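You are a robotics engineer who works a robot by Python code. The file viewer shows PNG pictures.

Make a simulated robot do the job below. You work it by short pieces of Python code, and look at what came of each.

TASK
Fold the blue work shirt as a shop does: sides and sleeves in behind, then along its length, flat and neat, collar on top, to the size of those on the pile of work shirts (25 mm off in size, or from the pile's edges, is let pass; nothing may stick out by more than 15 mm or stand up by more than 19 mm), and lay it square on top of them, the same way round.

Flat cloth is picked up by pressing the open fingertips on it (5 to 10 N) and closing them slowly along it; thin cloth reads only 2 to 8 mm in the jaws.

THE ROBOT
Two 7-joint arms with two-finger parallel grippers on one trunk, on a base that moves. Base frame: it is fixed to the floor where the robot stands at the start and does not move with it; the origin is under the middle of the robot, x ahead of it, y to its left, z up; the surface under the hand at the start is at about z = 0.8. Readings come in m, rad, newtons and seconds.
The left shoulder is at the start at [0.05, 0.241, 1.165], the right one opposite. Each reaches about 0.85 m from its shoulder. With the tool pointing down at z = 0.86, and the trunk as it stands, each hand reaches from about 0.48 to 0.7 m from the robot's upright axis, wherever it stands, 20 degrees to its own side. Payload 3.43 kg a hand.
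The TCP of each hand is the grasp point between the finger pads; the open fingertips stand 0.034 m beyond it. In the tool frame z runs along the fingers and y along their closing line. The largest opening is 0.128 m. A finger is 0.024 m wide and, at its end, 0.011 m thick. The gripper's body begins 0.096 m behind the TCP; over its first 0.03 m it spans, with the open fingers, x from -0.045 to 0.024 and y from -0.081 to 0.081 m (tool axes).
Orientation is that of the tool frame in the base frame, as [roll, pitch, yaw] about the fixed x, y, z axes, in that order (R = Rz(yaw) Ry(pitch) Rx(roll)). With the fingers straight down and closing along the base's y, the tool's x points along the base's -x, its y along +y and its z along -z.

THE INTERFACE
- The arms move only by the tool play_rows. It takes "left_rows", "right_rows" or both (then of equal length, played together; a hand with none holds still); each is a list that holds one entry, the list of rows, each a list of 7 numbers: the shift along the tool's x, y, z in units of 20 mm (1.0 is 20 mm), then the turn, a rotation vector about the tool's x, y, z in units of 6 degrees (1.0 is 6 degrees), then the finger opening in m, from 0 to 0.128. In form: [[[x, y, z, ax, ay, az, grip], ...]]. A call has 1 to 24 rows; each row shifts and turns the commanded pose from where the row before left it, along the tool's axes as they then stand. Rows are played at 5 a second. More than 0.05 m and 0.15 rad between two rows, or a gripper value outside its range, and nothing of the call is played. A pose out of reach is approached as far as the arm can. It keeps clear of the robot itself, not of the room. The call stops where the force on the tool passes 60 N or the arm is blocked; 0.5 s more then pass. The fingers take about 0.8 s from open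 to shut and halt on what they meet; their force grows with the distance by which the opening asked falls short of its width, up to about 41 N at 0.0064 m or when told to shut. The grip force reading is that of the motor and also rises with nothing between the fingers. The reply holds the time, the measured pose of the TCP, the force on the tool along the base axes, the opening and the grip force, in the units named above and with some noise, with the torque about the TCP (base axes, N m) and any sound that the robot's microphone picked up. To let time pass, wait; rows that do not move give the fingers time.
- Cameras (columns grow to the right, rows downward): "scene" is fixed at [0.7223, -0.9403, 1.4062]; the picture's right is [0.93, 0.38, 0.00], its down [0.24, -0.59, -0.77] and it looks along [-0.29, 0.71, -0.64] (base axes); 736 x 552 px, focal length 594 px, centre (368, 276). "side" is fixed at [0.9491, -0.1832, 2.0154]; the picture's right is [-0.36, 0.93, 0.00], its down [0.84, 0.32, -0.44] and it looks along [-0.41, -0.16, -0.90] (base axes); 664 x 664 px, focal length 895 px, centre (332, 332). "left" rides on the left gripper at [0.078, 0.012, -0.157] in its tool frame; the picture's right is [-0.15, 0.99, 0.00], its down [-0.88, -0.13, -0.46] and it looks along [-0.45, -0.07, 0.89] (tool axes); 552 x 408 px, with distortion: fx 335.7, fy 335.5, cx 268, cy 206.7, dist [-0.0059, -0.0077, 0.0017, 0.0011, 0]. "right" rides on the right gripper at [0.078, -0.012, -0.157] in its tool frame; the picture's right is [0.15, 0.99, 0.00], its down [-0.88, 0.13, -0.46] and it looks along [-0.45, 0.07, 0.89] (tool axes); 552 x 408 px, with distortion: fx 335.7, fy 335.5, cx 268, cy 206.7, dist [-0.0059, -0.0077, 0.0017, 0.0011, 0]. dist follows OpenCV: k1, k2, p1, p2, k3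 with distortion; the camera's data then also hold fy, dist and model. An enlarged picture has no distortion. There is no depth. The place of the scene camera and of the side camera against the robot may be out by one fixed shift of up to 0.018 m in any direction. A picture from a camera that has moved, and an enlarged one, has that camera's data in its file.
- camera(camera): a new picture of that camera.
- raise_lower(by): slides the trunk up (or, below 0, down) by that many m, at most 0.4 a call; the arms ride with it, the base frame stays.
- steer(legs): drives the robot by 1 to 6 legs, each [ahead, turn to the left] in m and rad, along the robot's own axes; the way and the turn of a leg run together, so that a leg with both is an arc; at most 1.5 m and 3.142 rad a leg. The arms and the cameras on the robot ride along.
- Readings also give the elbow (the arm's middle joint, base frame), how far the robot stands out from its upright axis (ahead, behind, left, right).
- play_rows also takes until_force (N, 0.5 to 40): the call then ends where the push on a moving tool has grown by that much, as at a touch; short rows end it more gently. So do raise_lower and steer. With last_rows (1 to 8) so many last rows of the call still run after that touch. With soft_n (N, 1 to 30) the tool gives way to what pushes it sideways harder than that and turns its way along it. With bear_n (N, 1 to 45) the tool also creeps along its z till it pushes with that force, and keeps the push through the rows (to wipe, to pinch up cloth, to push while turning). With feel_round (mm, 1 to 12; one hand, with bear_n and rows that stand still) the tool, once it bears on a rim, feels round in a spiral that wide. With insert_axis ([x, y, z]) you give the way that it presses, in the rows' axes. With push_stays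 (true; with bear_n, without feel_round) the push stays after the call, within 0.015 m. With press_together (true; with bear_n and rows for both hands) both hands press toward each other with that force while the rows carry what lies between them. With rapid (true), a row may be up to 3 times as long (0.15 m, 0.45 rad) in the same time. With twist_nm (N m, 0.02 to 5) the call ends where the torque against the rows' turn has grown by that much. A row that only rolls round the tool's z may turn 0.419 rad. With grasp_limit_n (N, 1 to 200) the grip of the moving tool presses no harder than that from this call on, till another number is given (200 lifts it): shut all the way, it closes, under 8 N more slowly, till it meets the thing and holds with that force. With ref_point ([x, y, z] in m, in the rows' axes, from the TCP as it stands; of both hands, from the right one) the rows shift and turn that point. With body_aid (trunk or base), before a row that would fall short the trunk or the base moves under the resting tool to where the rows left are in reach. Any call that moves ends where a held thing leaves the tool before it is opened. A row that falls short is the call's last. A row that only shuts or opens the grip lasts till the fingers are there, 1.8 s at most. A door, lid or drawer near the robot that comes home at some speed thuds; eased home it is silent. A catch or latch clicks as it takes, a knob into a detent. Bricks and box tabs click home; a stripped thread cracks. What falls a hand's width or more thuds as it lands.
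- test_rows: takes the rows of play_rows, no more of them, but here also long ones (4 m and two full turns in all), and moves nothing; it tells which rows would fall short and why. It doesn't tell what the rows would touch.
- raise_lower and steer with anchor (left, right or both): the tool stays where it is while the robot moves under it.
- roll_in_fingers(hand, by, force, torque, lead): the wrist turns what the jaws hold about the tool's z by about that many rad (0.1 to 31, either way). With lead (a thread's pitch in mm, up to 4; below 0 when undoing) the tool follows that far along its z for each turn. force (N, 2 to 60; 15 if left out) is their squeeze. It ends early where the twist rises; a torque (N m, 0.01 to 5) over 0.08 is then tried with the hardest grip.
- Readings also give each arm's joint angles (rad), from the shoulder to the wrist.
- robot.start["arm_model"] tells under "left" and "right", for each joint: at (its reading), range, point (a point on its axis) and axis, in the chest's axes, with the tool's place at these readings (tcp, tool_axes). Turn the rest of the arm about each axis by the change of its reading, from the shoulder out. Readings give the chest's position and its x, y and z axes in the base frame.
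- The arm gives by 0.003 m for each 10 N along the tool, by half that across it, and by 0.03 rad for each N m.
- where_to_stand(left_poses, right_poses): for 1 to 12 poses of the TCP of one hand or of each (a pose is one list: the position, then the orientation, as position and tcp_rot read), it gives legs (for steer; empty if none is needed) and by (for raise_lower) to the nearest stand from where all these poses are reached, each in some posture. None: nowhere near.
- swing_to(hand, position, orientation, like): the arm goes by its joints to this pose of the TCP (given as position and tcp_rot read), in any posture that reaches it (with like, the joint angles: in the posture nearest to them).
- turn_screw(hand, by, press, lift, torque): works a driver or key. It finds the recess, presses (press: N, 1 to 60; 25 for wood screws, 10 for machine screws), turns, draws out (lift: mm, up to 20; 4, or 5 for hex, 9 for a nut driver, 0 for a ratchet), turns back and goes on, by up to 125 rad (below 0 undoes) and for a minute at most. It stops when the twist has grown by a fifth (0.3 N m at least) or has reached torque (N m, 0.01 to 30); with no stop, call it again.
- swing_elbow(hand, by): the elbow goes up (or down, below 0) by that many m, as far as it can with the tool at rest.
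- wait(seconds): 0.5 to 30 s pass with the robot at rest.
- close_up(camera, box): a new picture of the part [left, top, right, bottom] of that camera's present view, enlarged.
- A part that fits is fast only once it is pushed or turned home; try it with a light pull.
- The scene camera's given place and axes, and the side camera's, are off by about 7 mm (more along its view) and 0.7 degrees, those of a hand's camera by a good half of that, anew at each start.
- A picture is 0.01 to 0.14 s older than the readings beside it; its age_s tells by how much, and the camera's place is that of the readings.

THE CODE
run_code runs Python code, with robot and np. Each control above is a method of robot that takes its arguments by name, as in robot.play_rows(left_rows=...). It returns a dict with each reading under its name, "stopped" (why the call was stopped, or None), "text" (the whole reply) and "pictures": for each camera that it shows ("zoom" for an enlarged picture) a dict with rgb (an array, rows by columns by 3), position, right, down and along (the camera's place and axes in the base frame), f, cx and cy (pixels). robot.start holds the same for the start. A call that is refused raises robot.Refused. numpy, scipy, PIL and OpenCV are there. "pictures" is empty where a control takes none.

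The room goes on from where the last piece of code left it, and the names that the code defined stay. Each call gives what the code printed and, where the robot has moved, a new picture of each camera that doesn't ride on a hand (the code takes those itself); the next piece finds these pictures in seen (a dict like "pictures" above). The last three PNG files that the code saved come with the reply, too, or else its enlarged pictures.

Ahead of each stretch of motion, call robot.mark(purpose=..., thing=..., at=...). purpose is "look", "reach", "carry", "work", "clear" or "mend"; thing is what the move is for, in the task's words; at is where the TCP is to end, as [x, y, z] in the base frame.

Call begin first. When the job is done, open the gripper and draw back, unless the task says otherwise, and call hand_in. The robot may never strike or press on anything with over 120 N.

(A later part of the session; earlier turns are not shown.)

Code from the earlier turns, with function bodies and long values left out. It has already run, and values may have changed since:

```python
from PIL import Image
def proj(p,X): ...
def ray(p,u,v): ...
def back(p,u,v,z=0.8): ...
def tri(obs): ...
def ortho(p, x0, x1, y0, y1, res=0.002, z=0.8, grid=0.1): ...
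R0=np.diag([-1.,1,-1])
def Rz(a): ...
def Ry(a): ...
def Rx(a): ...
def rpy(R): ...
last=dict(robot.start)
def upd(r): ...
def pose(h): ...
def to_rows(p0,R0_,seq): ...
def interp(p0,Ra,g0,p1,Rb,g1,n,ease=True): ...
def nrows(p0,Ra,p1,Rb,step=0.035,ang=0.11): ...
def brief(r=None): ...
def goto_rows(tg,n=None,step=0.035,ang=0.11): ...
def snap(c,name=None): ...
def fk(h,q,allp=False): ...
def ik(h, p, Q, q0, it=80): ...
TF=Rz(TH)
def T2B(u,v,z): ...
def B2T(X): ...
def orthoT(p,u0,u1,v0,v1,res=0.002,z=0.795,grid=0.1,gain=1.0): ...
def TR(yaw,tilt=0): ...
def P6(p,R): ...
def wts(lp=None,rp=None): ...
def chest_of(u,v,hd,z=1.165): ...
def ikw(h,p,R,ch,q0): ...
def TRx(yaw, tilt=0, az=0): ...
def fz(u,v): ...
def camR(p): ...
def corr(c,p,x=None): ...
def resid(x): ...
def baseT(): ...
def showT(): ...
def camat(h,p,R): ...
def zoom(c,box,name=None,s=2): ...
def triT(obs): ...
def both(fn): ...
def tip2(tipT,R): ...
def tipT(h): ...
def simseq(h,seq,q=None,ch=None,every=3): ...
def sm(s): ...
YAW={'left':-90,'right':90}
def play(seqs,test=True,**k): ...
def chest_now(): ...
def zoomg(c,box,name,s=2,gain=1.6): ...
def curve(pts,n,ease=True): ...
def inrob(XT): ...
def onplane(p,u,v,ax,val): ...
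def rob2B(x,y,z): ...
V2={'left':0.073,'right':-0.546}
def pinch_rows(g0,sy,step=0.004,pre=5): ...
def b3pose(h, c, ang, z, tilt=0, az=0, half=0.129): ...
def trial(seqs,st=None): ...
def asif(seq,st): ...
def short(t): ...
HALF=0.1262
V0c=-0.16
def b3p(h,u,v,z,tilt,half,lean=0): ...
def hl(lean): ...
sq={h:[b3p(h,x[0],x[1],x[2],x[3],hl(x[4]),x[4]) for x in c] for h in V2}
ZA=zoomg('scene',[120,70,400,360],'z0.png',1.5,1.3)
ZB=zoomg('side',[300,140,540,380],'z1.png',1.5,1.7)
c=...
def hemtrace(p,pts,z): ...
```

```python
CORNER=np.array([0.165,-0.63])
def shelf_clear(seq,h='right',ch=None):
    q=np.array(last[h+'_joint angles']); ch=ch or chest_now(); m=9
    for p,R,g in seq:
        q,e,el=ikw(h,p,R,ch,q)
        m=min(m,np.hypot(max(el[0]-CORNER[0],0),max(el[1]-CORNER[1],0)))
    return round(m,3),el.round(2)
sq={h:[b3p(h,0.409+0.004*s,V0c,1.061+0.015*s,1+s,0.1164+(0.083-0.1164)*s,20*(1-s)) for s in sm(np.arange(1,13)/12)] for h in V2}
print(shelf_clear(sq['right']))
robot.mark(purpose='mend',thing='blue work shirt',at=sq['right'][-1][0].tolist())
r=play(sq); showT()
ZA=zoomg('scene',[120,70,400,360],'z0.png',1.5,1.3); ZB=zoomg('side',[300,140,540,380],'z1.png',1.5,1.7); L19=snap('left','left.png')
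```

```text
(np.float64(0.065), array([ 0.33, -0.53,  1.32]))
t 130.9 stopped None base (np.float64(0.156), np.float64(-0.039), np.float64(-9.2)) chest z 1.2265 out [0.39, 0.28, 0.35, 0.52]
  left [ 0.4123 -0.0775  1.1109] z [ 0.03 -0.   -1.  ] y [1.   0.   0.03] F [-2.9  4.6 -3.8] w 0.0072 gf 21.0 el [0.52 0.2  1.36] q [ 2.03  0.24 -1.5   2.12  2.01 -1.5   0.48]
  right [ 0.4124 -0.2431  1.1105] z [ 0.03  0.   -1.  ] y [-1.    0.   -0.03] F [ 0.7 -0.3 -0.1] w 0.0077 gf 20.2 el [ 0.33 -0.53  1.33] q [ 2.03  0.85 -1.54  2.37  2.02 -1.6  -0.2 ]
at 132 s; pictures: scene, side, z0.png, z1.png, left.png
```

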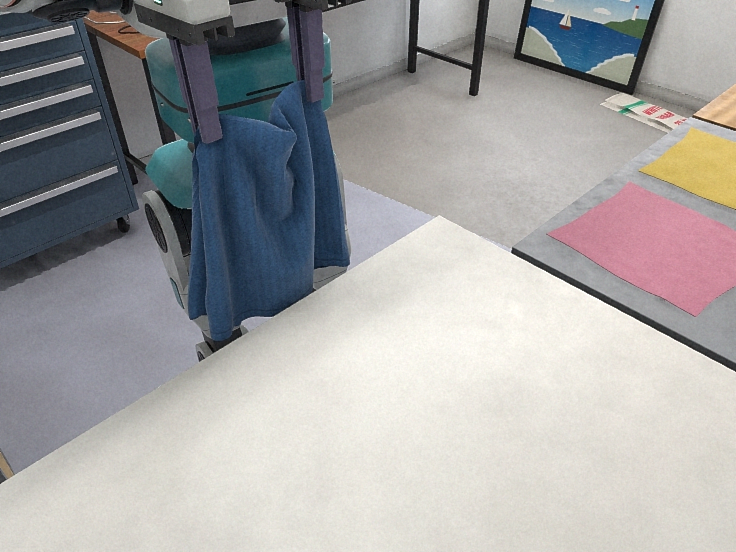

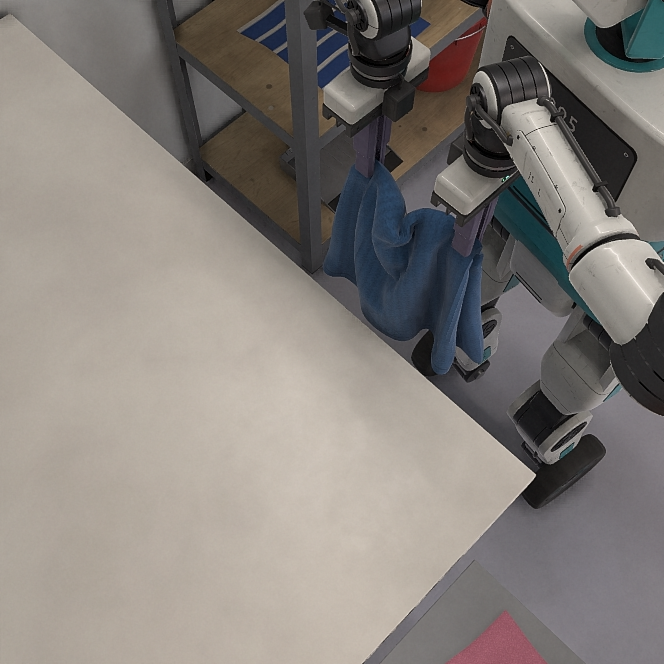

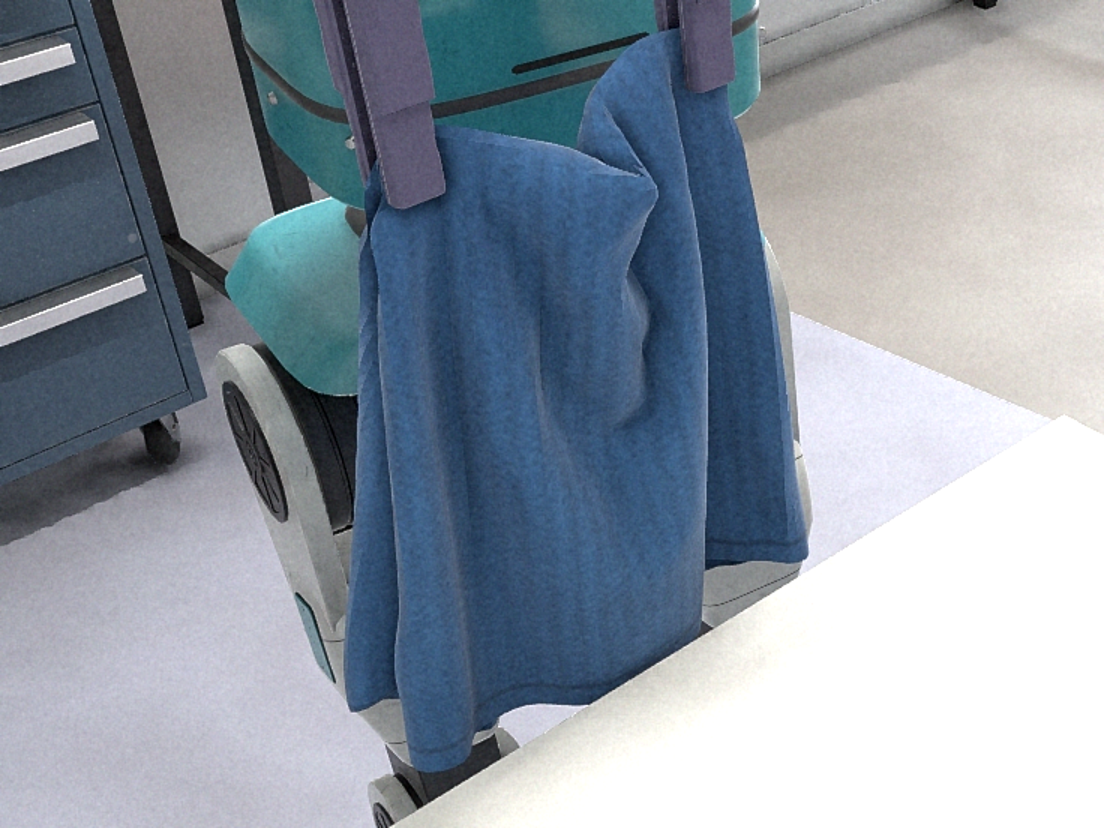

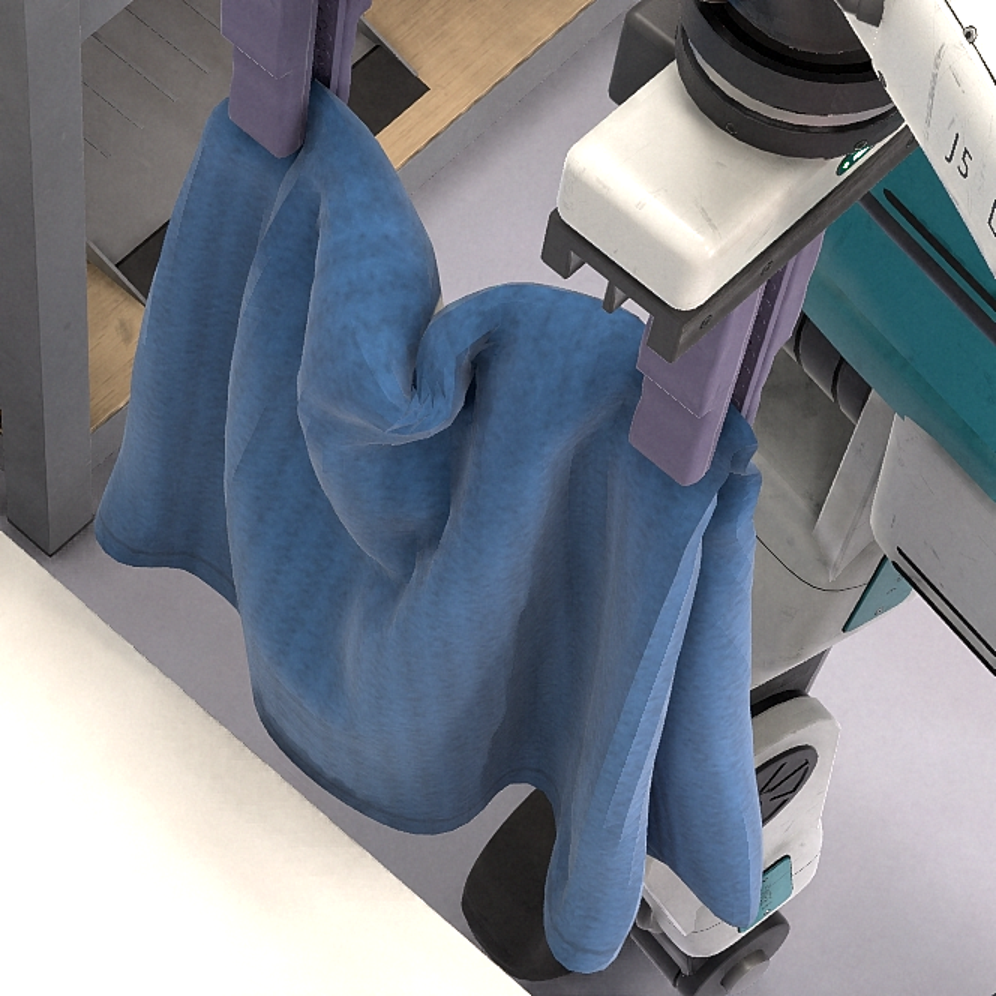

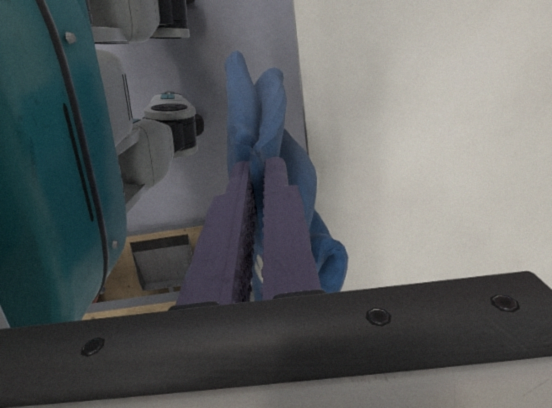

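```python
V0c=-0.075
sq={h:[b3p(h,0.412+0.008*s,-0.16+0.03*s,1.076-0.006*s,2,0.083+(HALF+0.001-0.083)*s,0) for s in sm(np.arange(1,11)/10)] for h in V2}
print(shelf_clear(sq['right']))
st=(0.135,-0.037,0,1.226)
lay=[(0.41,1.07,2),(0.41,1.04,1),(0.46,1.005,0),(0.55,0.975,0),(0.625,0.915,-2),(0.675,0.852,-5),(0.712,0.826,-7),(0.75,0.826,3)]
print(short(trial({h:[b3p(h,u,V0c,z,t,HALF) for u,z,t in lay] for h in V2},st)))
robot.mark(purpose='mend',thing='blue work shirt',at=sq['right'][-1][0].tolist())
r=play(sq); showT()
```

```text
(np.float64(0.177), array([ 0.32, -0.54,  1.32]))
every row is in reach
t 133.9 stopped None base (np.float64(0.156), np.float64(-0.039), np.float64(-9.2)) chest z 1.226 out [0.37, 0.28, 0.43, 0.53]
  left [ 0.4187 -0.0029  1.104 ] z [ 0.03  0.01 -1.  ] y [1.   0.   0.03] F [-4.7  1.9 -0.1] w 0.0072 gf 20.7 el [0.52 0.28 1.35] q [ 2.02  0.49 -1.5   2.32  2.02 -1.53  0.42]
  right [ 0.4186 -0.2567  1.1033] z [ 0.04 -0.   -1.  ] y [-1.    0.   -0.04] F [-0.9 -0.2 -0.9] w 0.0077 gf 20.2 el [ 0.32 -0.54  1.32] q [ 2.01  0.9  -1.56  2.37  1.98 -1.61 -0.24]
at 134 s; pictures: scene, side
```

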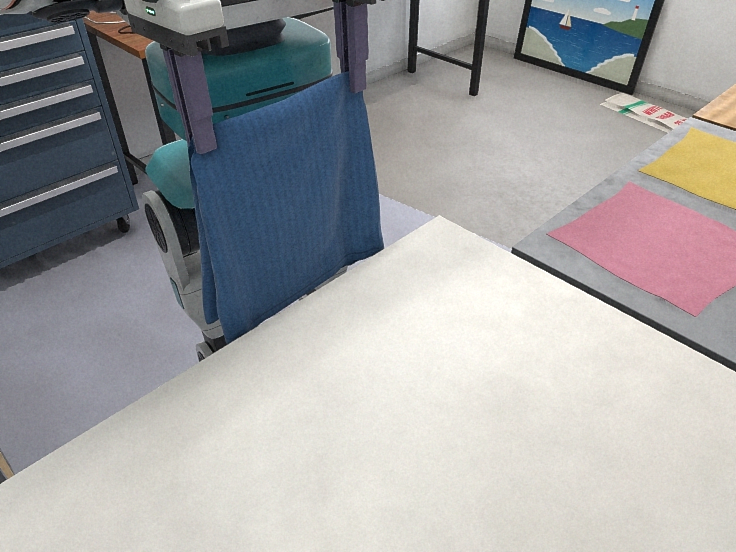

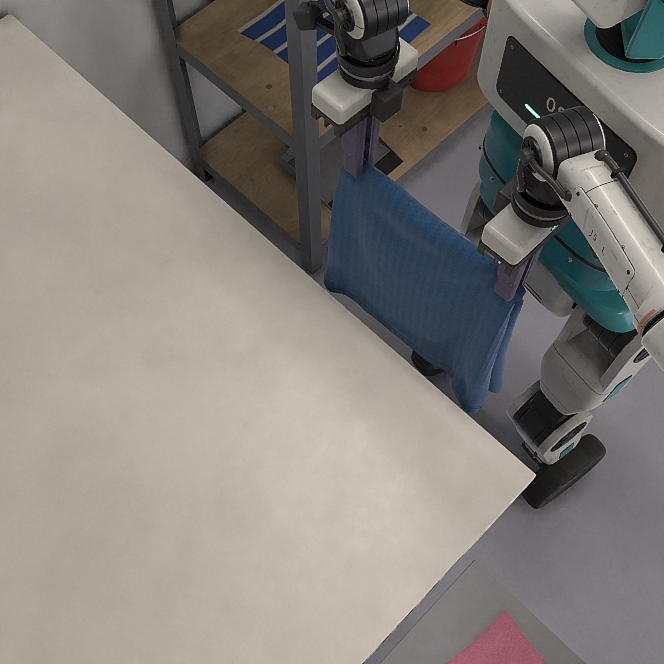

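```python
robot.mark(purpose='mend',thing='blue work shirt',at=T2B(0.716,V0c-HALF,0.86).tolist())
r=upd(robot.steer(legs=[[-0.021,0.16]],anchor='both')); showT()
c=curve([[0.42,-0.13,1.07,2],[0.415,-0.10,1.055,1],[0.425,V0c-0.002,1.025,1],[0.465,V0c,1.0,0],[0.55,V0c,0.975,0],[0.625,V0c,0.915,-2],[0.675,V0c,0.852,-5],[0.712,V0c,0.826,-8]],24)
sq={h:[b3p(h,x[0],x[1],x[2],x[3],HALF) for x in c] for h in V2}
print(shelf_clear(sq['right']))
r=play(sq); showT()
L20=snap('left','left.png'); R20=snap('right','right.png')
```

```text
t 136.4 stopped None base (np.float64(0.139), np.float64(-0.041), np.float64(-0.2)) chest z 1.226 out [0.39, 0.28, 0.39, 0.56]
  left [ 0.4198 -0.0024  1.1036] z [ 0.03  0.   -1.  ] y [1.   0.   0.03] F [-2.5  1.   0.5] w 0.0072 gf 20.8 el [0.46 0.29 1.34] q [ 1.96  0.36 -1.5   2.15  1.96 -1.55  0.23]
  right [ 0.4192 -0.2568  1.1035] z [ 0.03 -0.   -1.  ] y [-1.   -0.   -0.03] F [ 0.1  0.7 -0.4] w 0.0077 gf 20.2 el [ 0.33 -0.54  1.3 ] q [ 2.02  1.09 -1.55  2.42  1.99 -1.68 -0.21]
(np.float64(0.199), array([ 0.49, -0.33,  1.17]))
t 141.9 stopped None base (np.float64(0.139), np.float64(-0.041), np.float64(-0.2)) chest z 1.2257 out [0.66, 0.28, 0.3, 0.36]
  left [0.7157 0.051  0.8595] z [-0.14  0.   -0.99] y [ 0.99 -0.   -0.14] F [-4.   1.6  0.6] w 0.0072 gf 20.4 el [0.49 0.19 1.17] q [ 1.39  0.03 -1.73  0.6   1.68 -1.44 -1.01]
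  right [ 0.7165 -0.201   0.8598] z [-0.14 -0.   -0.99] y [-0.99 -0.    0.14] F [-1.1 -0.2  0.7] w 0.0077 gf 21.0 el [ 0.49 -0.33  1.17] q [ 1.4   0.23 -1.75  0.75  1.69 -1.42 -1.05]
at 142 s; pictures: scene, side, left.png, right.png
```

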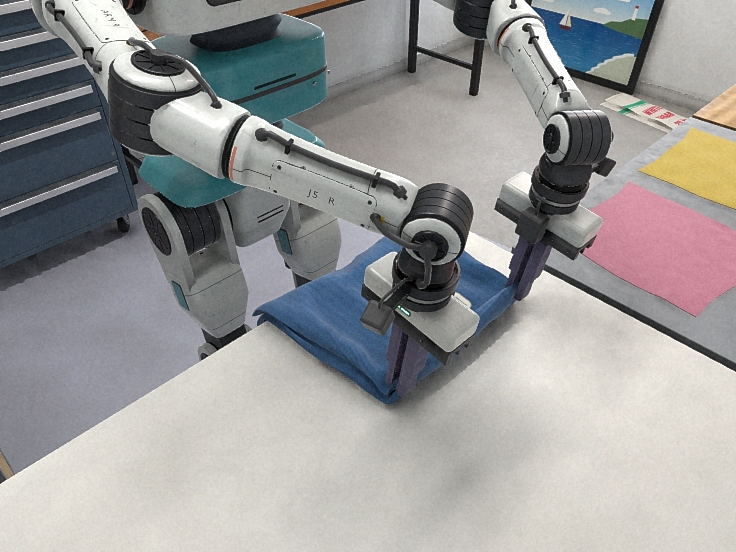

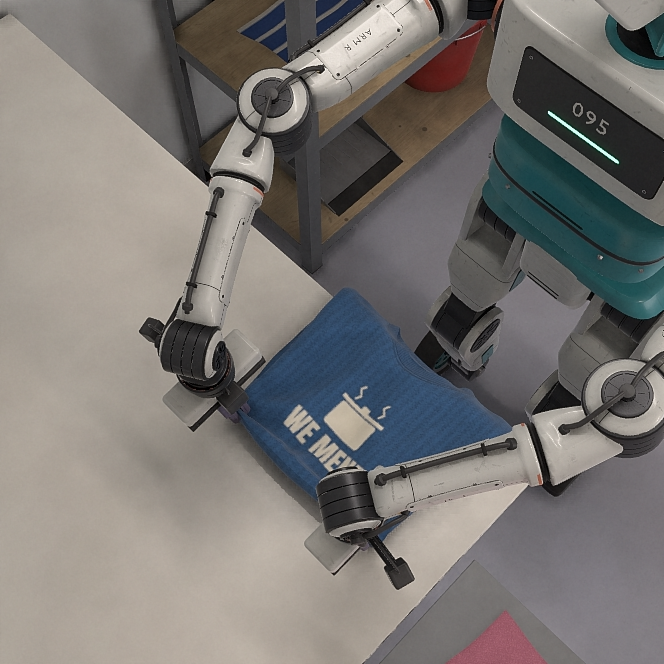

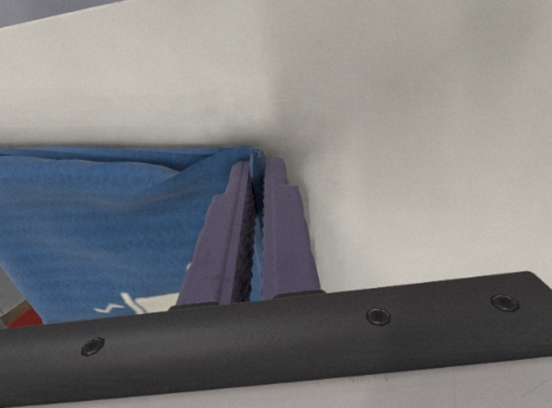

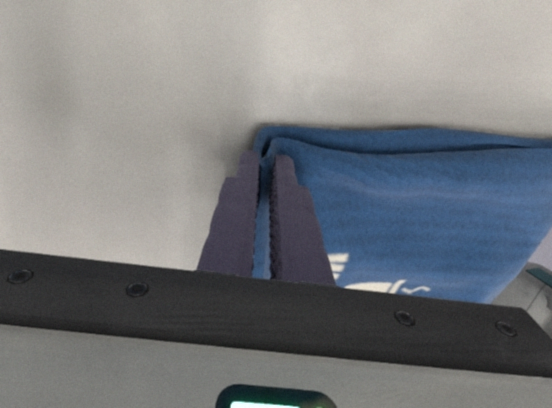

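```python
rel={}
for h in V2:
    t0=tipT(h); s_=[]
    for du,z,t,g in [(0,0.826,-8,0.028),(0.001,0.827,-8,0.028),(0.002,0.828,-7,0.028),(0.003,0.828,-7,0.028),(0.014,0.828,-4,0.028),(0.027,0.828,0,0.028),(0.038,0.831,3,0.028),(0.042,0.848,6,0.028),(0.036,0.875,10,0.035),(0.015,0.905,15,0.045),(-0.02,0.93,21,0.05),(-0.055,0.945,27,0.05),(-0.08,0.95,30,0.05)]:
        R=TRx(YAW[h],t); s_.append((tip2([t0[0]+du,t0[1],z],R),R,g))
    rel[h]=s_
print(shelf_clear(rel['right']))
robot.mark(purpose='clear',thing='blue work shirt',at=rel['right'][-1][0].tolist())
r=play(rel); showT()
L21=snap('left','left.png'); R21=snap('right','right.png')
Image.fromarray(np.hstack([orthoT(corr('left',L21),0.40,0.80,-0.10,0.14,0.0005,0.808,0.02,1.4),orthoT(corr('right',R21),0.40,0.80,-0.29,-0.05,0.0005,0.808,0.02,1.3)])).save('o1.png')
```

```text
(np.float64(0.295), array([ 0.42, -0.48,  1.26]))
t 146.2 stopped None base (np.float64(0.139), np.float64(-0.041), np.float64(-0.2)) chest z 1.226 out [0.53, 0.28, 0.44, 0.51]
  left [0.6145 0.0505 0.9796] z [ 0.5   0.   -0.87] y [0.87 0.   0.5 ] F [-1.3  3.1  0.8] w 0.0497 gf 0.0 el [0.47 0.34 1.27] q [ 1.76  0.5  -1.91  2.06  1.06 -1.3   0.12]
  right [ 0.6151 -0.2013  0.9799] z [ 0.5   0.   -0.87] y [-0.87  0.01 -0.5 ] F [ 0.2 -1.2  0.2] w 0.0502 gf 0.1 el [ 0.42 -0.48  1.26] q [ 1.74  0.78 -1.9   2.16  1.01 -1.26 -0.05]
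at 146 s; pictures: scene, side, left.png, right.png, o1.png
```

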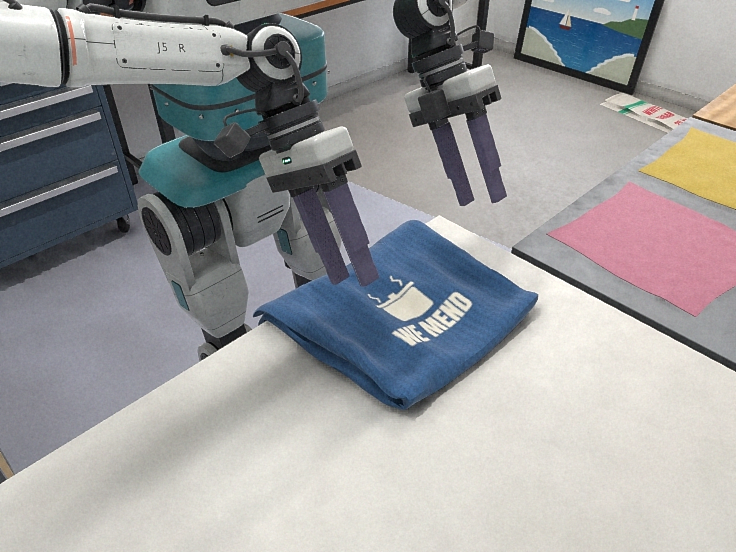

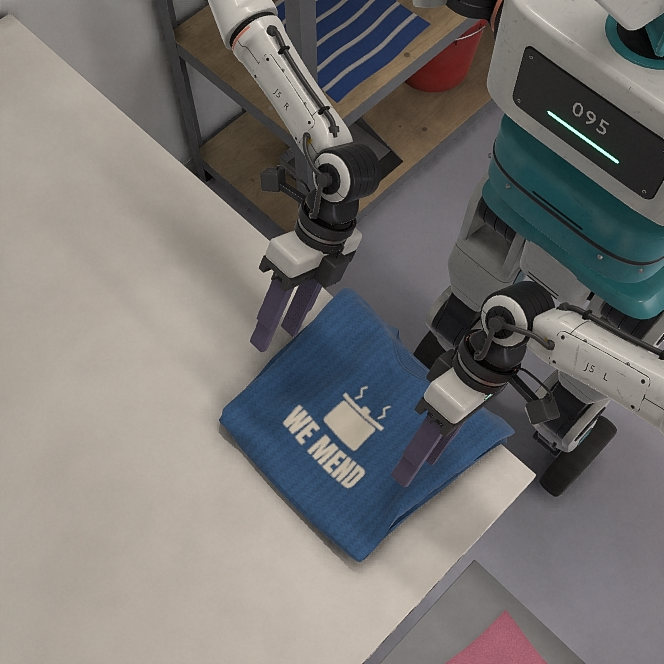

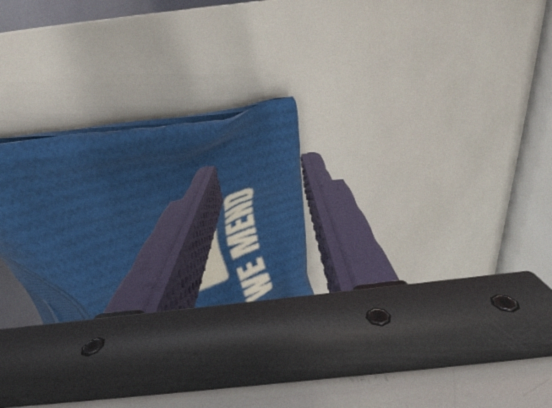

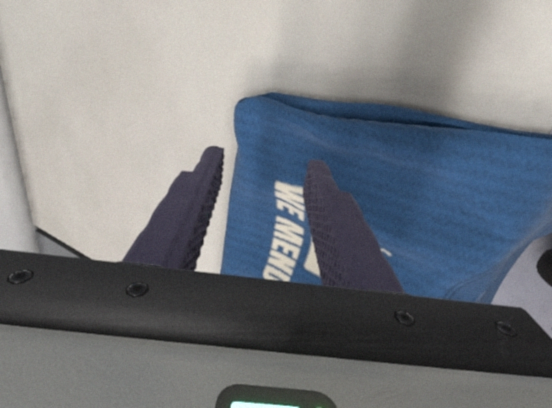

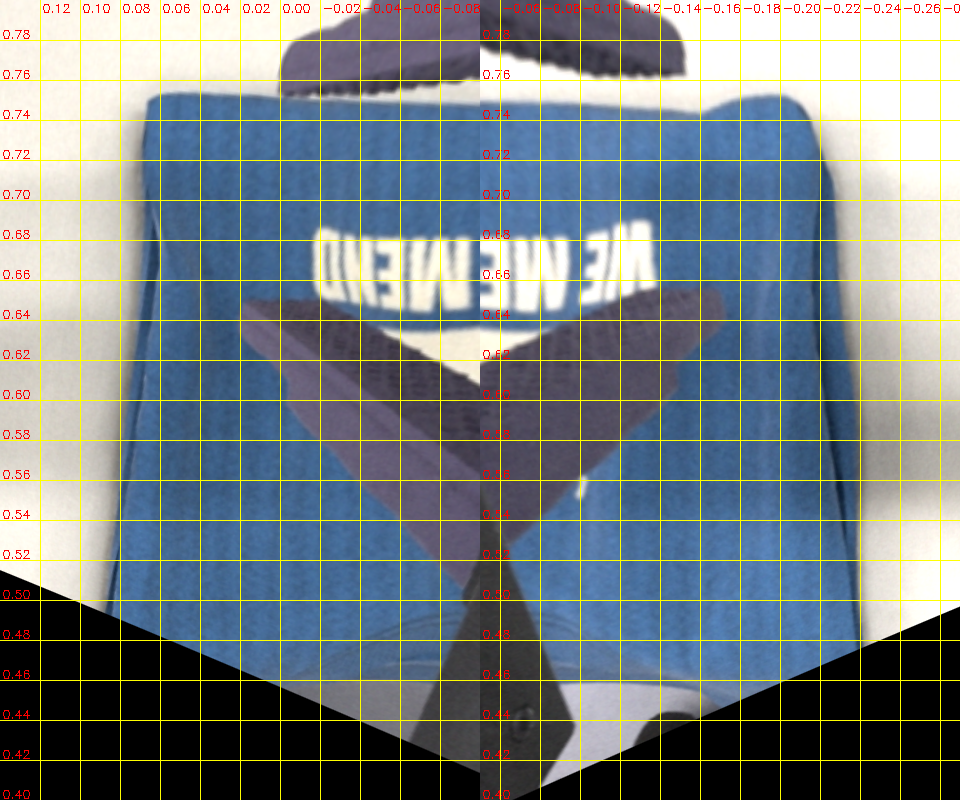

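```python
ZA=zoomg('scene',[245,205,545,430],'z0.png',1.5,1.25); ZB=zoomg('side',[210,270,520,580],'z1.png',1.5,1.6); ZC=zoomg('scene',[240,270,350,352],'z2.png',1.5,1.4)
```

```text
at 146 s; pictures: z0.png, z1.png, z2.png
```

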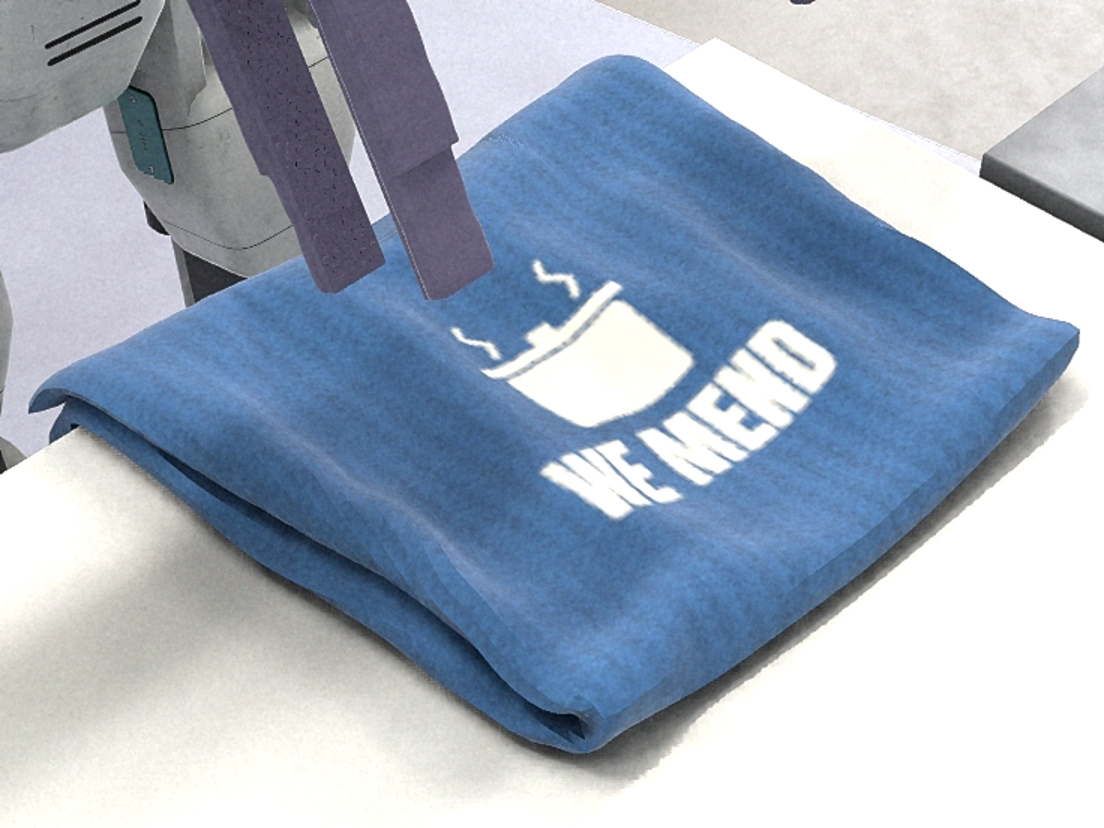

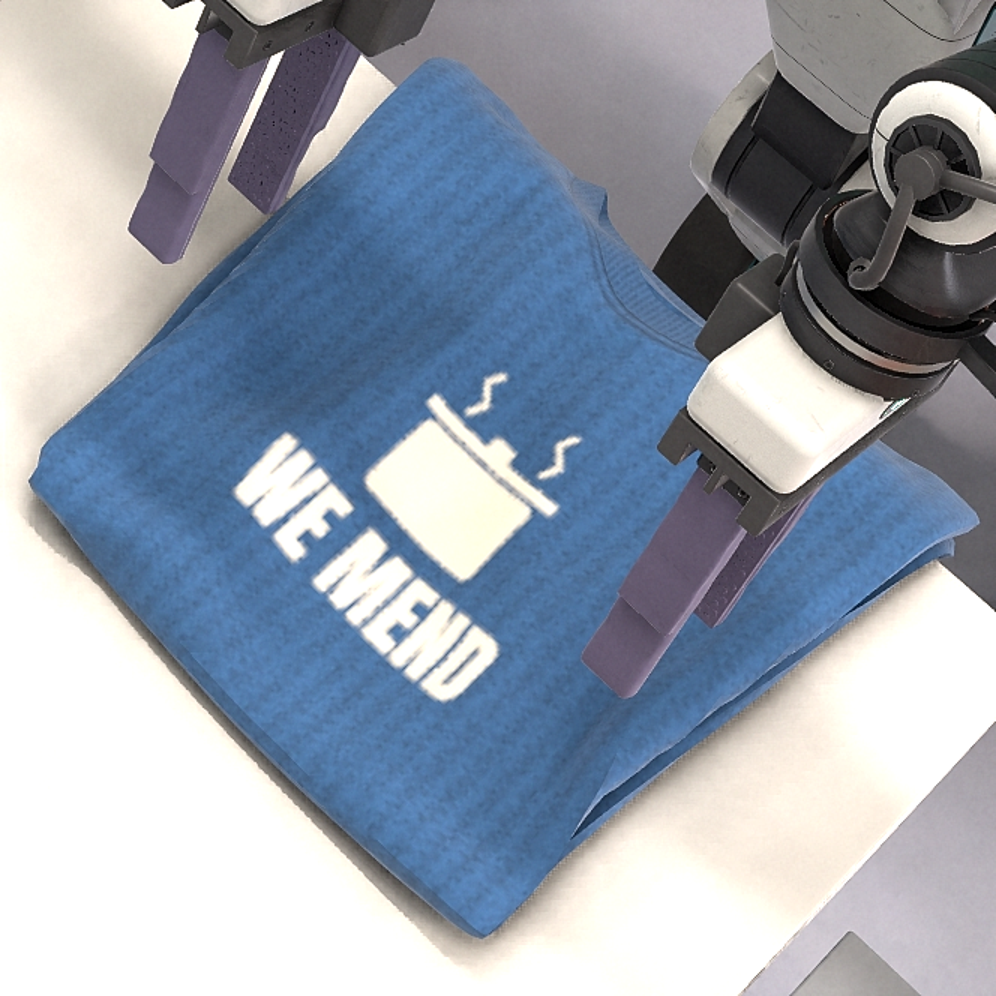

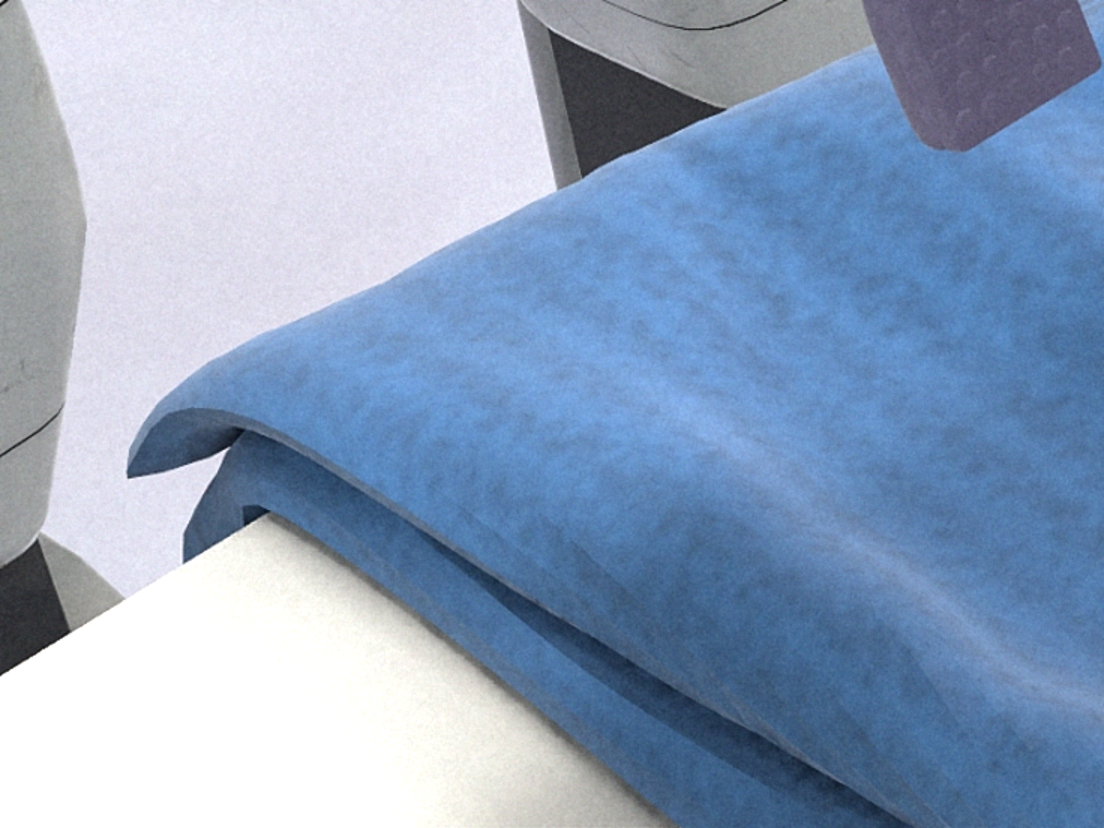

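```python
for n,a,c in [('W top',(541,470),(287,434)),('W bot',(615,520),(233,492)),('D top',(782,321),(497,642)),('D bot',(835,362),(447,702)),('lid R',(482,372),(432,396)),('lid L',(616,282),(555,512)),('steam R',(455,328),(502,375)),('steam L',(535,262),(578,438)),('pot bl',(693,360),(465,581)),('M',(697,487),(313,583)),
   ('fold corner L',(1079,333),(484,937))]:
    print(n,triT([('scene',ZA,a[0]/1.5,a[1]/1.5),('side',ZB,c[0]/1.5,c[1]/1.5)]))
c=corr('scene',ZC)
for vv in(-0.23,-0.24):
  for n,uv in [('top tip',(128,477)),('top arch',(195,408)),('low',(184,545))]:
    o=B2T(c['position']);d=B2T(ray(c,uv[0]/1.5,uv[1]/1.5)); print(vv,n,(o+d*(vv-o[1])/d[1]).round(3))
for z in(0.78,0.79,0.80,0.81): print(z,B2T(back(corr('side',ZB),979/1.5,522/1.5,z)).round(3),B2T(back(corr('side',ZB),954/1.5,548/1.5,z)).round(3),B2T(back(corr('side',ZB),435/1.5,58/1.5,z)).round(3))
```

```text
W top (array([ 0.6437, -0.1472,  0.8281]), [[1.0, 0.5], [0.3, -1.0]])
W bot (array([ 0.6789, -0.1447,  0.8262]), [[1.0, 0.5], [0.3, -1.0]])
D top (array([ 0.6472, -0.0149,  0.8245]), [[-2.9, -1.7], [-1.3, 2.8]])
D bot (array([ 0.6772, -0.0135,  0.8189]), [[1.3, 0.6], [0.5, -1.4]])
lid R (array([ 0.5822, -0.1178,  0.818 ]), [[0.9, 0.4], [0.3, -1.0]])
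lid L (array([ 0.583 , -0.0404,  0.8195]), [[0.9, 0.4], [0.3, -1.0]])
steam R (array([ 0.5516, -0.1038,  0.8135]), [[0.2, 0.0], [0.0, -0.3]])
steam L (array([ 0.5515, -0.0569,  0.8213]), [[0.5, 0.2], [0.1, -0.6]])
pot bl (array([ 0.632 , -0.0474,  0.8123]), [[0.7, 0.3], [0.2, -0.8]])
M (array([ 0.6779, -0.0954,  0.8066]), [[2.3, 1.2], [0.9, -2.1]])
fold corner L (array([0.7369, 0.0676, 0.8219]), [[1.9, 0.8], [0.9, -1.9]])
-0.23 top tip [ 0.417 -0.23   0.757]
-0.23 top arch [ 0.442 -0.23   0.789]
-0.23 low [ 0.431 -0.23   0.752]
-0.24 top tip [ 0.436 -0.24   0.777]
-0.24 top arch [ 0.46  -0.24   0.807]
-0.24 low [ 0.449 -0.24   0.772]
0.78 [0.438 0.09  0.78 ] [0.456 0.09  0.78 ] [ 0.444 -0.253  0.78 ]
0.79 [0.442 0.091 0.79 ] [0.46  0.091 0.79 ] [ 0.448 -0.249  0.79 ]
0.8 [0.446 0.092 0.8  ] [0.464 0.092 0.8  ] [ 0.452 -0.246  0.8  ]
0.81 [0.45  0.093 0.81 ] [0.468 0.093 0.81 ] [ 0.456 -0.242  0.81 ]
at 146 s; pictures: none, as the robot has not moved
```

```python
def padpose(h,u,v,zlow,tilt,g,az=0):
    # pose given by the tip of the lower (near) finger's pad
    R=TF@Rz(az)@Ry(-tilt)@Rz(YAW[h])@R0
    upv=R[:,1]*(1 if h=='left' else -1)
    return TF@np.array([u,v,zlow])+upv*g/2-0.034*R[:,2],R,g
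VG={'left':0.070,'right':-0.221}
b=baseT(); st=(b[0]-0.14,b[1],b[2],1.226)
sq={}
for h in V2:
    t0=tipT(h)
    c=curve([[t0[0]-0.14-0.022,t0[1],0.9375,30,0.05],[0.41,(t0[1]+VG[h])/2,0.89,52,0.055],[0.375,VG[h],0.82,74,0.06],[0.385,VG[h],0.765,88,0.06]],14)
    sq[h]=[padpose(h,*x) for x in c]
    simseq(h,sq[h],ch=chest_of(*st),every=3)
print(short(trial(sq,st)), shelf_clear(sq['right'],ch=chest_of(*st)))
Image.new('RGB',(8,8)).save('z0.png')
```

```text
left 0 [0.465 0.052 0.976] [ 1.75  0.52 -1.94  2.14  0.97 -1.32  0.19] 0.0 el [0.33 0.34 1.27]
left 3 [0.423 0.057 0.952] [ 1.65  0.47 -2.08  2.34  0.56 -1.52  0.51] 0.0001 el [0.33 0.32 1.24]
left 6 [0.377 0.065 0.908] [ 1.4   0.28 -2.37  2.35  0.06 -1.92  0.78] 0.0001 el [0.35 0.27 1.16]
left 9 [0.35  0.07  0.851] [ 0.86  0.41 -2.28  2.06 -0.67 -1.99  0.51] 0.0003 el [0.26 0.31 1.03]
left 12 [0.35  0.07  0.805] [ 0.71  0.33 -2.31  1.71 -0.83 -1.99  0.64] 0.0 el [0.23 0.29 0.99]
left 13 [0.352 0.07  0.796] [ 0.69  0.31 -2.31  1.64 -0.85 -1.98  0.67] 0.0 el [0.23 0.28 0.99]
right 0 [ 0.466 -0.202  0.976] [ 1.72  0.77 -1.92  2.22  0.92 -1.28  0.03] 0.0 el [ 0.28 -0.49  1.25]
right 3 [ 0.423 -0.208  0.952] [ 1.58  0.79 -2.06  2.44  0.43 -1.44  0.31] 0.0001 el [ 0.28 -0.49  1.22]
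right 6 [ 0.378 -0.216  0.908] [ 1.28  0.7  -2.33  2.45 -0.27 -1.75  0.53] 0.0001 el [ 0.28 -0.47  1.14]
right 9 [ 0.35  -0.221  0.851] [ 1.    0.54 -2.49  2.13 -0.69 -1.97  0.68] 0.0 el [ 0.27 -0.43  1.07]
right 12 [ 0.35  -0.221  0.805] [ 0.79  0.48 -2.43  1.78 -0.85 -1.99  0.76] 0.0 el [ 0.24 -0.41  1.02]
right 13 [ 0.352 -0.221  0.796] [ 0.76  0.45 -2.43  1.71 -0.87 -1.99  0.79] 0.0 el [ 0.23 -0.41  1.01]
left hand would fall short: row 8, 9, 10, 11, 12, 13, 14 (row 8: the arm would meet the robot's body; short by 0.022 m and 0.087 rad; no clear posture reaches the last pose from here; it does with the base -0.1 m ahead and 0.0 to the left; it does with the tool turned by [0.209, 0.471, 0.0] rad about the base axes) | right hand would fall short: row 9, 10, 11, 12, 13, 14 (row 9: the arm would meet the robot's body; short by 0.007 m and 0.035 rad; the last pose is in reach with the trunk moved by -0.2 m) (np.float64(0.178), array([ 0.23, -0.41,  1.01]))
at 146 s; pictures: scene, side, z0.png
```

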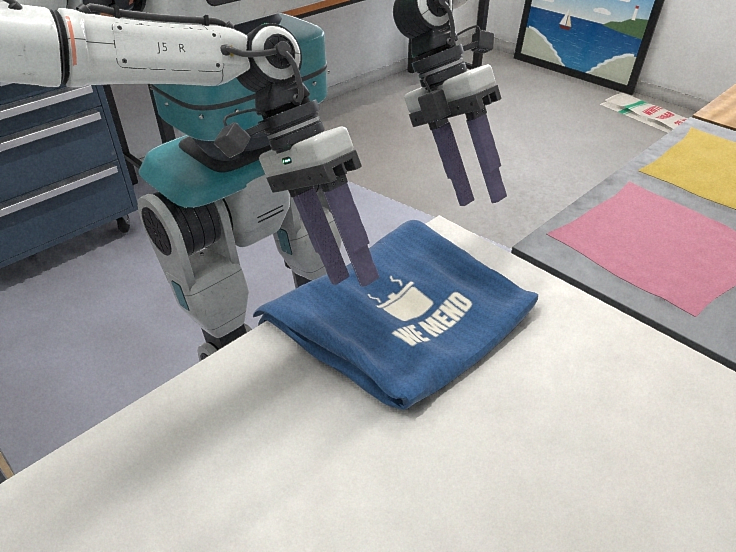

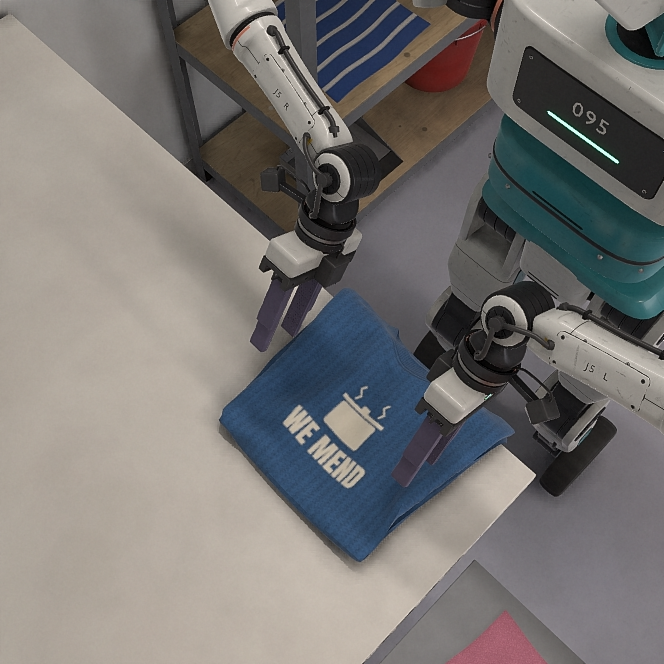

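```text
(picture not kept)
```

```python
for back_,cz in [(0.22,1.226),(0.26,1.226),(0.22,1.165),(0.26,1.165)]:
    st=(b[0]-back_,b[1],b[2],cz); sq={}
    for h in V2:
        t0=tipT(h)
        c=curve([[t0[0]-back_-0.022,t0[1],0.9375+cz-1.226,30,0.05],[0.37,(t0[1]+VG[h])/2,0.84,62,0.055],[0.385,VG[h],0.765,88,0.06],[0.45,VG[h],0.765,88,0.06],[0.45,VG[h],0.81,85,0.06]],14)
        sq[h]=[padpose(h,*x) for x in c]
    print(st,short(trial(sq,st)), shelf_clear(sq['right'],ch=chest_of(*st)))
    for h in V2: simseq(h,sq[h],ch=chest_of(*st),every=9)
Image.new('RGB',(8,8)).save('z0.png')
```

```text
(np.float64(-0.08099999999999999), np.float64(-0.041), np.float64(-0.2), 1.226) every row is in reach (np.float64(0.148), array([ 0.2 , -0.43,  1.08]))
left 0 [0.388 0.051 0.969] [ 1.73  0.52 -1.95  2.13  0.93 -1.31  0.21] 0.0 el [0.25 0.34 1.26]
left 9 [0.401 0.07  0.796] [ 1.02  0.15 -2.52  1.45 -0.41 -1.8   0.96] 0.0 el [0.22 0.23 1.05]
left 13 [0.419 0.07  0.843] [ 1.18  0.21 -2.48  1.66 -0.35 -1.78  0.89] 0.0 el [0.25 0.25 1.09]
right 0 [ 0.388 -0.202  0.969] [ 1.7   0.77 -1.93  2.22  0.87 -1.27  0.05] 0.0 el [ 0.2  -0.49  1.25]
right 9 [ 0.401 -0.221  0.796] [ 0.93  0.44 -2.33  1.52 -0.72 -1.67  0.88] 0.0 el [ 0.19 -0.4   1.04]
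right 13 [ 0.419 -0.221  0.843] [ 1.07  0.53 -2.31  1.73 -0.66 -1.62  0.78] 0.0 el [ 0.2  -0.43  1.08]
(np.float64(-0.121), np.float64(-0.041), np.float64(-0.2), 1.226) every row is in reach (np.float64(0.145), array([ 0.17, -0.42,  1.08]))
left 0 [0.354 0.051 0.969] [ 1.73  0.51 -1.95  2.11  0.93 -1.3   0.19] 0.0 el [0.21 0.34 1.26]
left 9 [0.401 0.07  0.796] [ 1.03  0.16 -2.46  1.36 -0.43 -1.67  0.96] 0.0 el [0.19 0.24 1.05]
left 13 [0.419 0.07  0.843] [ 1.19  0.23 -2.42  1.56 -0.36 -1.64  0.88] 0.0 el [0.21 0.26 1.1 ]
right 0 [ 0.355 -0.202  0.969] [ 1.7   0.77 -1.93  2.2   0.88 -1.26  0.03] 0.0 el [ 0.16 -0.48  1.25]
right 9 [ 0.401 -0.221  0.796] [ 0.94  0.44 -2.26  1.43 -0.72 -1.55  0.89] 0.0 el [ 0.15 -0.4   1.05]
right 13 [ 0.419 -0.221  0.843] [ 1.08  0.52 -2.24  1.63 -0.64 -1.5   0.78] 0.0 el [ 0.17 -0.42  1.08]
(np.float64(-0.08099999999999999), np.float64(-0.041), np.float64(-0.2), 1.165) every row is in reach (np.float64(0.145), array([ 0.21, -0.44,  1.06]))
left 0 [0.383 0.053 0.912] [ 1.74  0.51 -1.98  2.2   0.82 -1.36  0.29] 0.0002 el [0.25 0.33 1.2 ]
left 9 [0.414 0.07  0.796] [ 1.13  0.27 -2.41  1.68 -0.47 -1.8   0.81] 0.0 el [0.24 0.27 1.02]
left 13 [0.419 0.07  0.843] [ 1.26  0.33 -2.37  1.88 -0.4  -1.79  0.73] 0.0 el [0.25 0.29 1.06]
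right 0 [ 0.384 -0.204  0.912] [ 1.69  0.78 -1.96  2.28  0.75 -1.3   0.12] 0.0002 el [ 0.2  -0.49  1.19]
right 9 [ 0.414 -0.221  0.796] [ 1.09  0.51 -2.35  1.75 -0.67 -1.69  0.79] 0.0 el [ 0.21 -0.42  1.03]
right 13 [ 0.419 -0.221  0.843] [ 1.23  0.59 -2.33  1.95 -0.6  -1.66  0.69] 0.0 el [ 0.21 -0.44  1.06]
(np.float64(-0.121), np.float64(-0.041), np.float64(-0.2), 1.165) every row is in reach (np.float64(0.142), array([ 0.17, -0.44,  1.06]))
left 0 [0.354 0.053 0.912] [ 1.73  0.51 -1.98  2.16  0.83 -1.33  0.26] 0.0001 el [0.21 0.34 1.2 ]
left 9 [0.414 0.07  0.796] [ 1.21  0.21 -2.47  1.58 -0.36 -1.71  0.9 ] 0.0 el [0.21 0.25 1.04]
left 13 [0.419 0.07  0.843] [ 1.36  0.27 -2.43  1.78 -0.29 -1.7   0.83] 0.0 el [0.22 0.27 1.09]
right 0 [ 0.354 -0.204  0.912] [ 1.69  0.78 -1.95  2.25  0.77 -1.28  0.1 ] 0.0001 el [ 0.16 -0.49  1.19]
right 9 [ 0.414 -0.221  0.796] [ 1.1   0.51 -2.27  1.65 -0.66 -1.57  0.79] 0.0 el [ 0.17 -0.42  1.03]
right 13 [ 0.419 -0.221  0.843] [ 1.23  0.6  -2.25  1.85 -0.57 -1.53  0.69] 0.0 el [ 0.17 -0.44  1.06]
at 146 s; pictures: scene, side, z0.png
```

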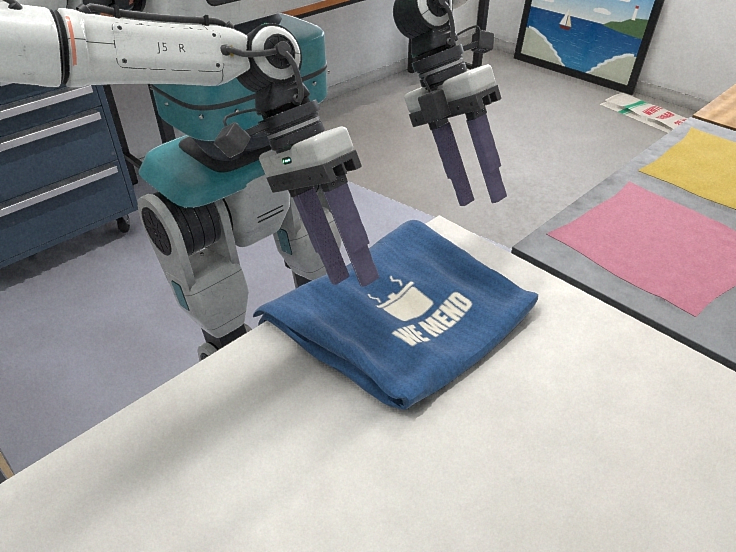

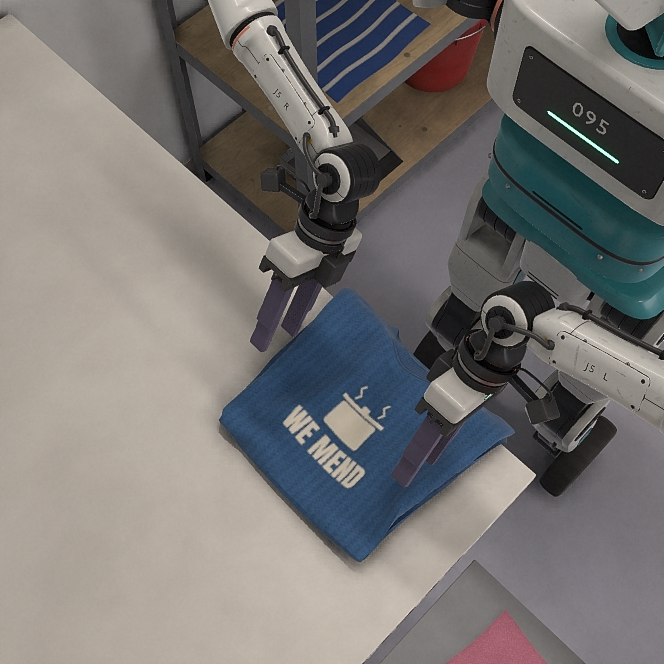

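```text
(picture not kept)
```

```python
robot.mark(purpose='mend',thing='blue work shirt',at=T2B(0.36,-0.221,0.795).tolist())
r=upd(robot.steer(legs=[[-0.22,0]]))
sq={}
for h in V2:
    t0=tipT(h)
    c=curve([[t0[0]-0.022,t0[1],0.9375,30,0.05],[0.378,(t0[1]+VG[h])/2,0.84,62,0.058],[0.392,VG[h],0.76,88,0.066]],12)
    sq[h]=[padpose(h,*x) for x in c]
cl_,el=shelf_clear(sq['right']); assert cl_>0.11
r=play(sq); showT()
L22=snap('left','left.png'); R22=snap('right','right.png')
```

```text
t 151.2 stopped None base (np.float64(-0.085), np.float64(-0.035), np.float64(-0.4)) chest z 1.2262 out [0.48, 0.28, 0.39, 0.47]
  left [0.3595 0.0706 0.7941] z [ 1.   -0.   -0.04] y [ 0.04 -0.    1.  ] F [-5.   1.4  1.7] w 0.0655 gf 0.1 el [0.18 0.28 1.01] q [ 0.8   0.31 -2.23  1.52 -0.75 -1.77  0.73]
  right [ 0.3591 -0.2209  0.7942] z [ 1.   -0.   -0.04] y [-0.04 -0.   -1.  ] F [-0.2 -0.8  1.3] w 0.0652 gf 0.0 el [ 0.14 -0.43  1.02] q [ 0.72  0.56 -2.11  1.59 -0.95 -1.64  0.74]
at 151 s; pictures: scene, side, left.png, right.png
```

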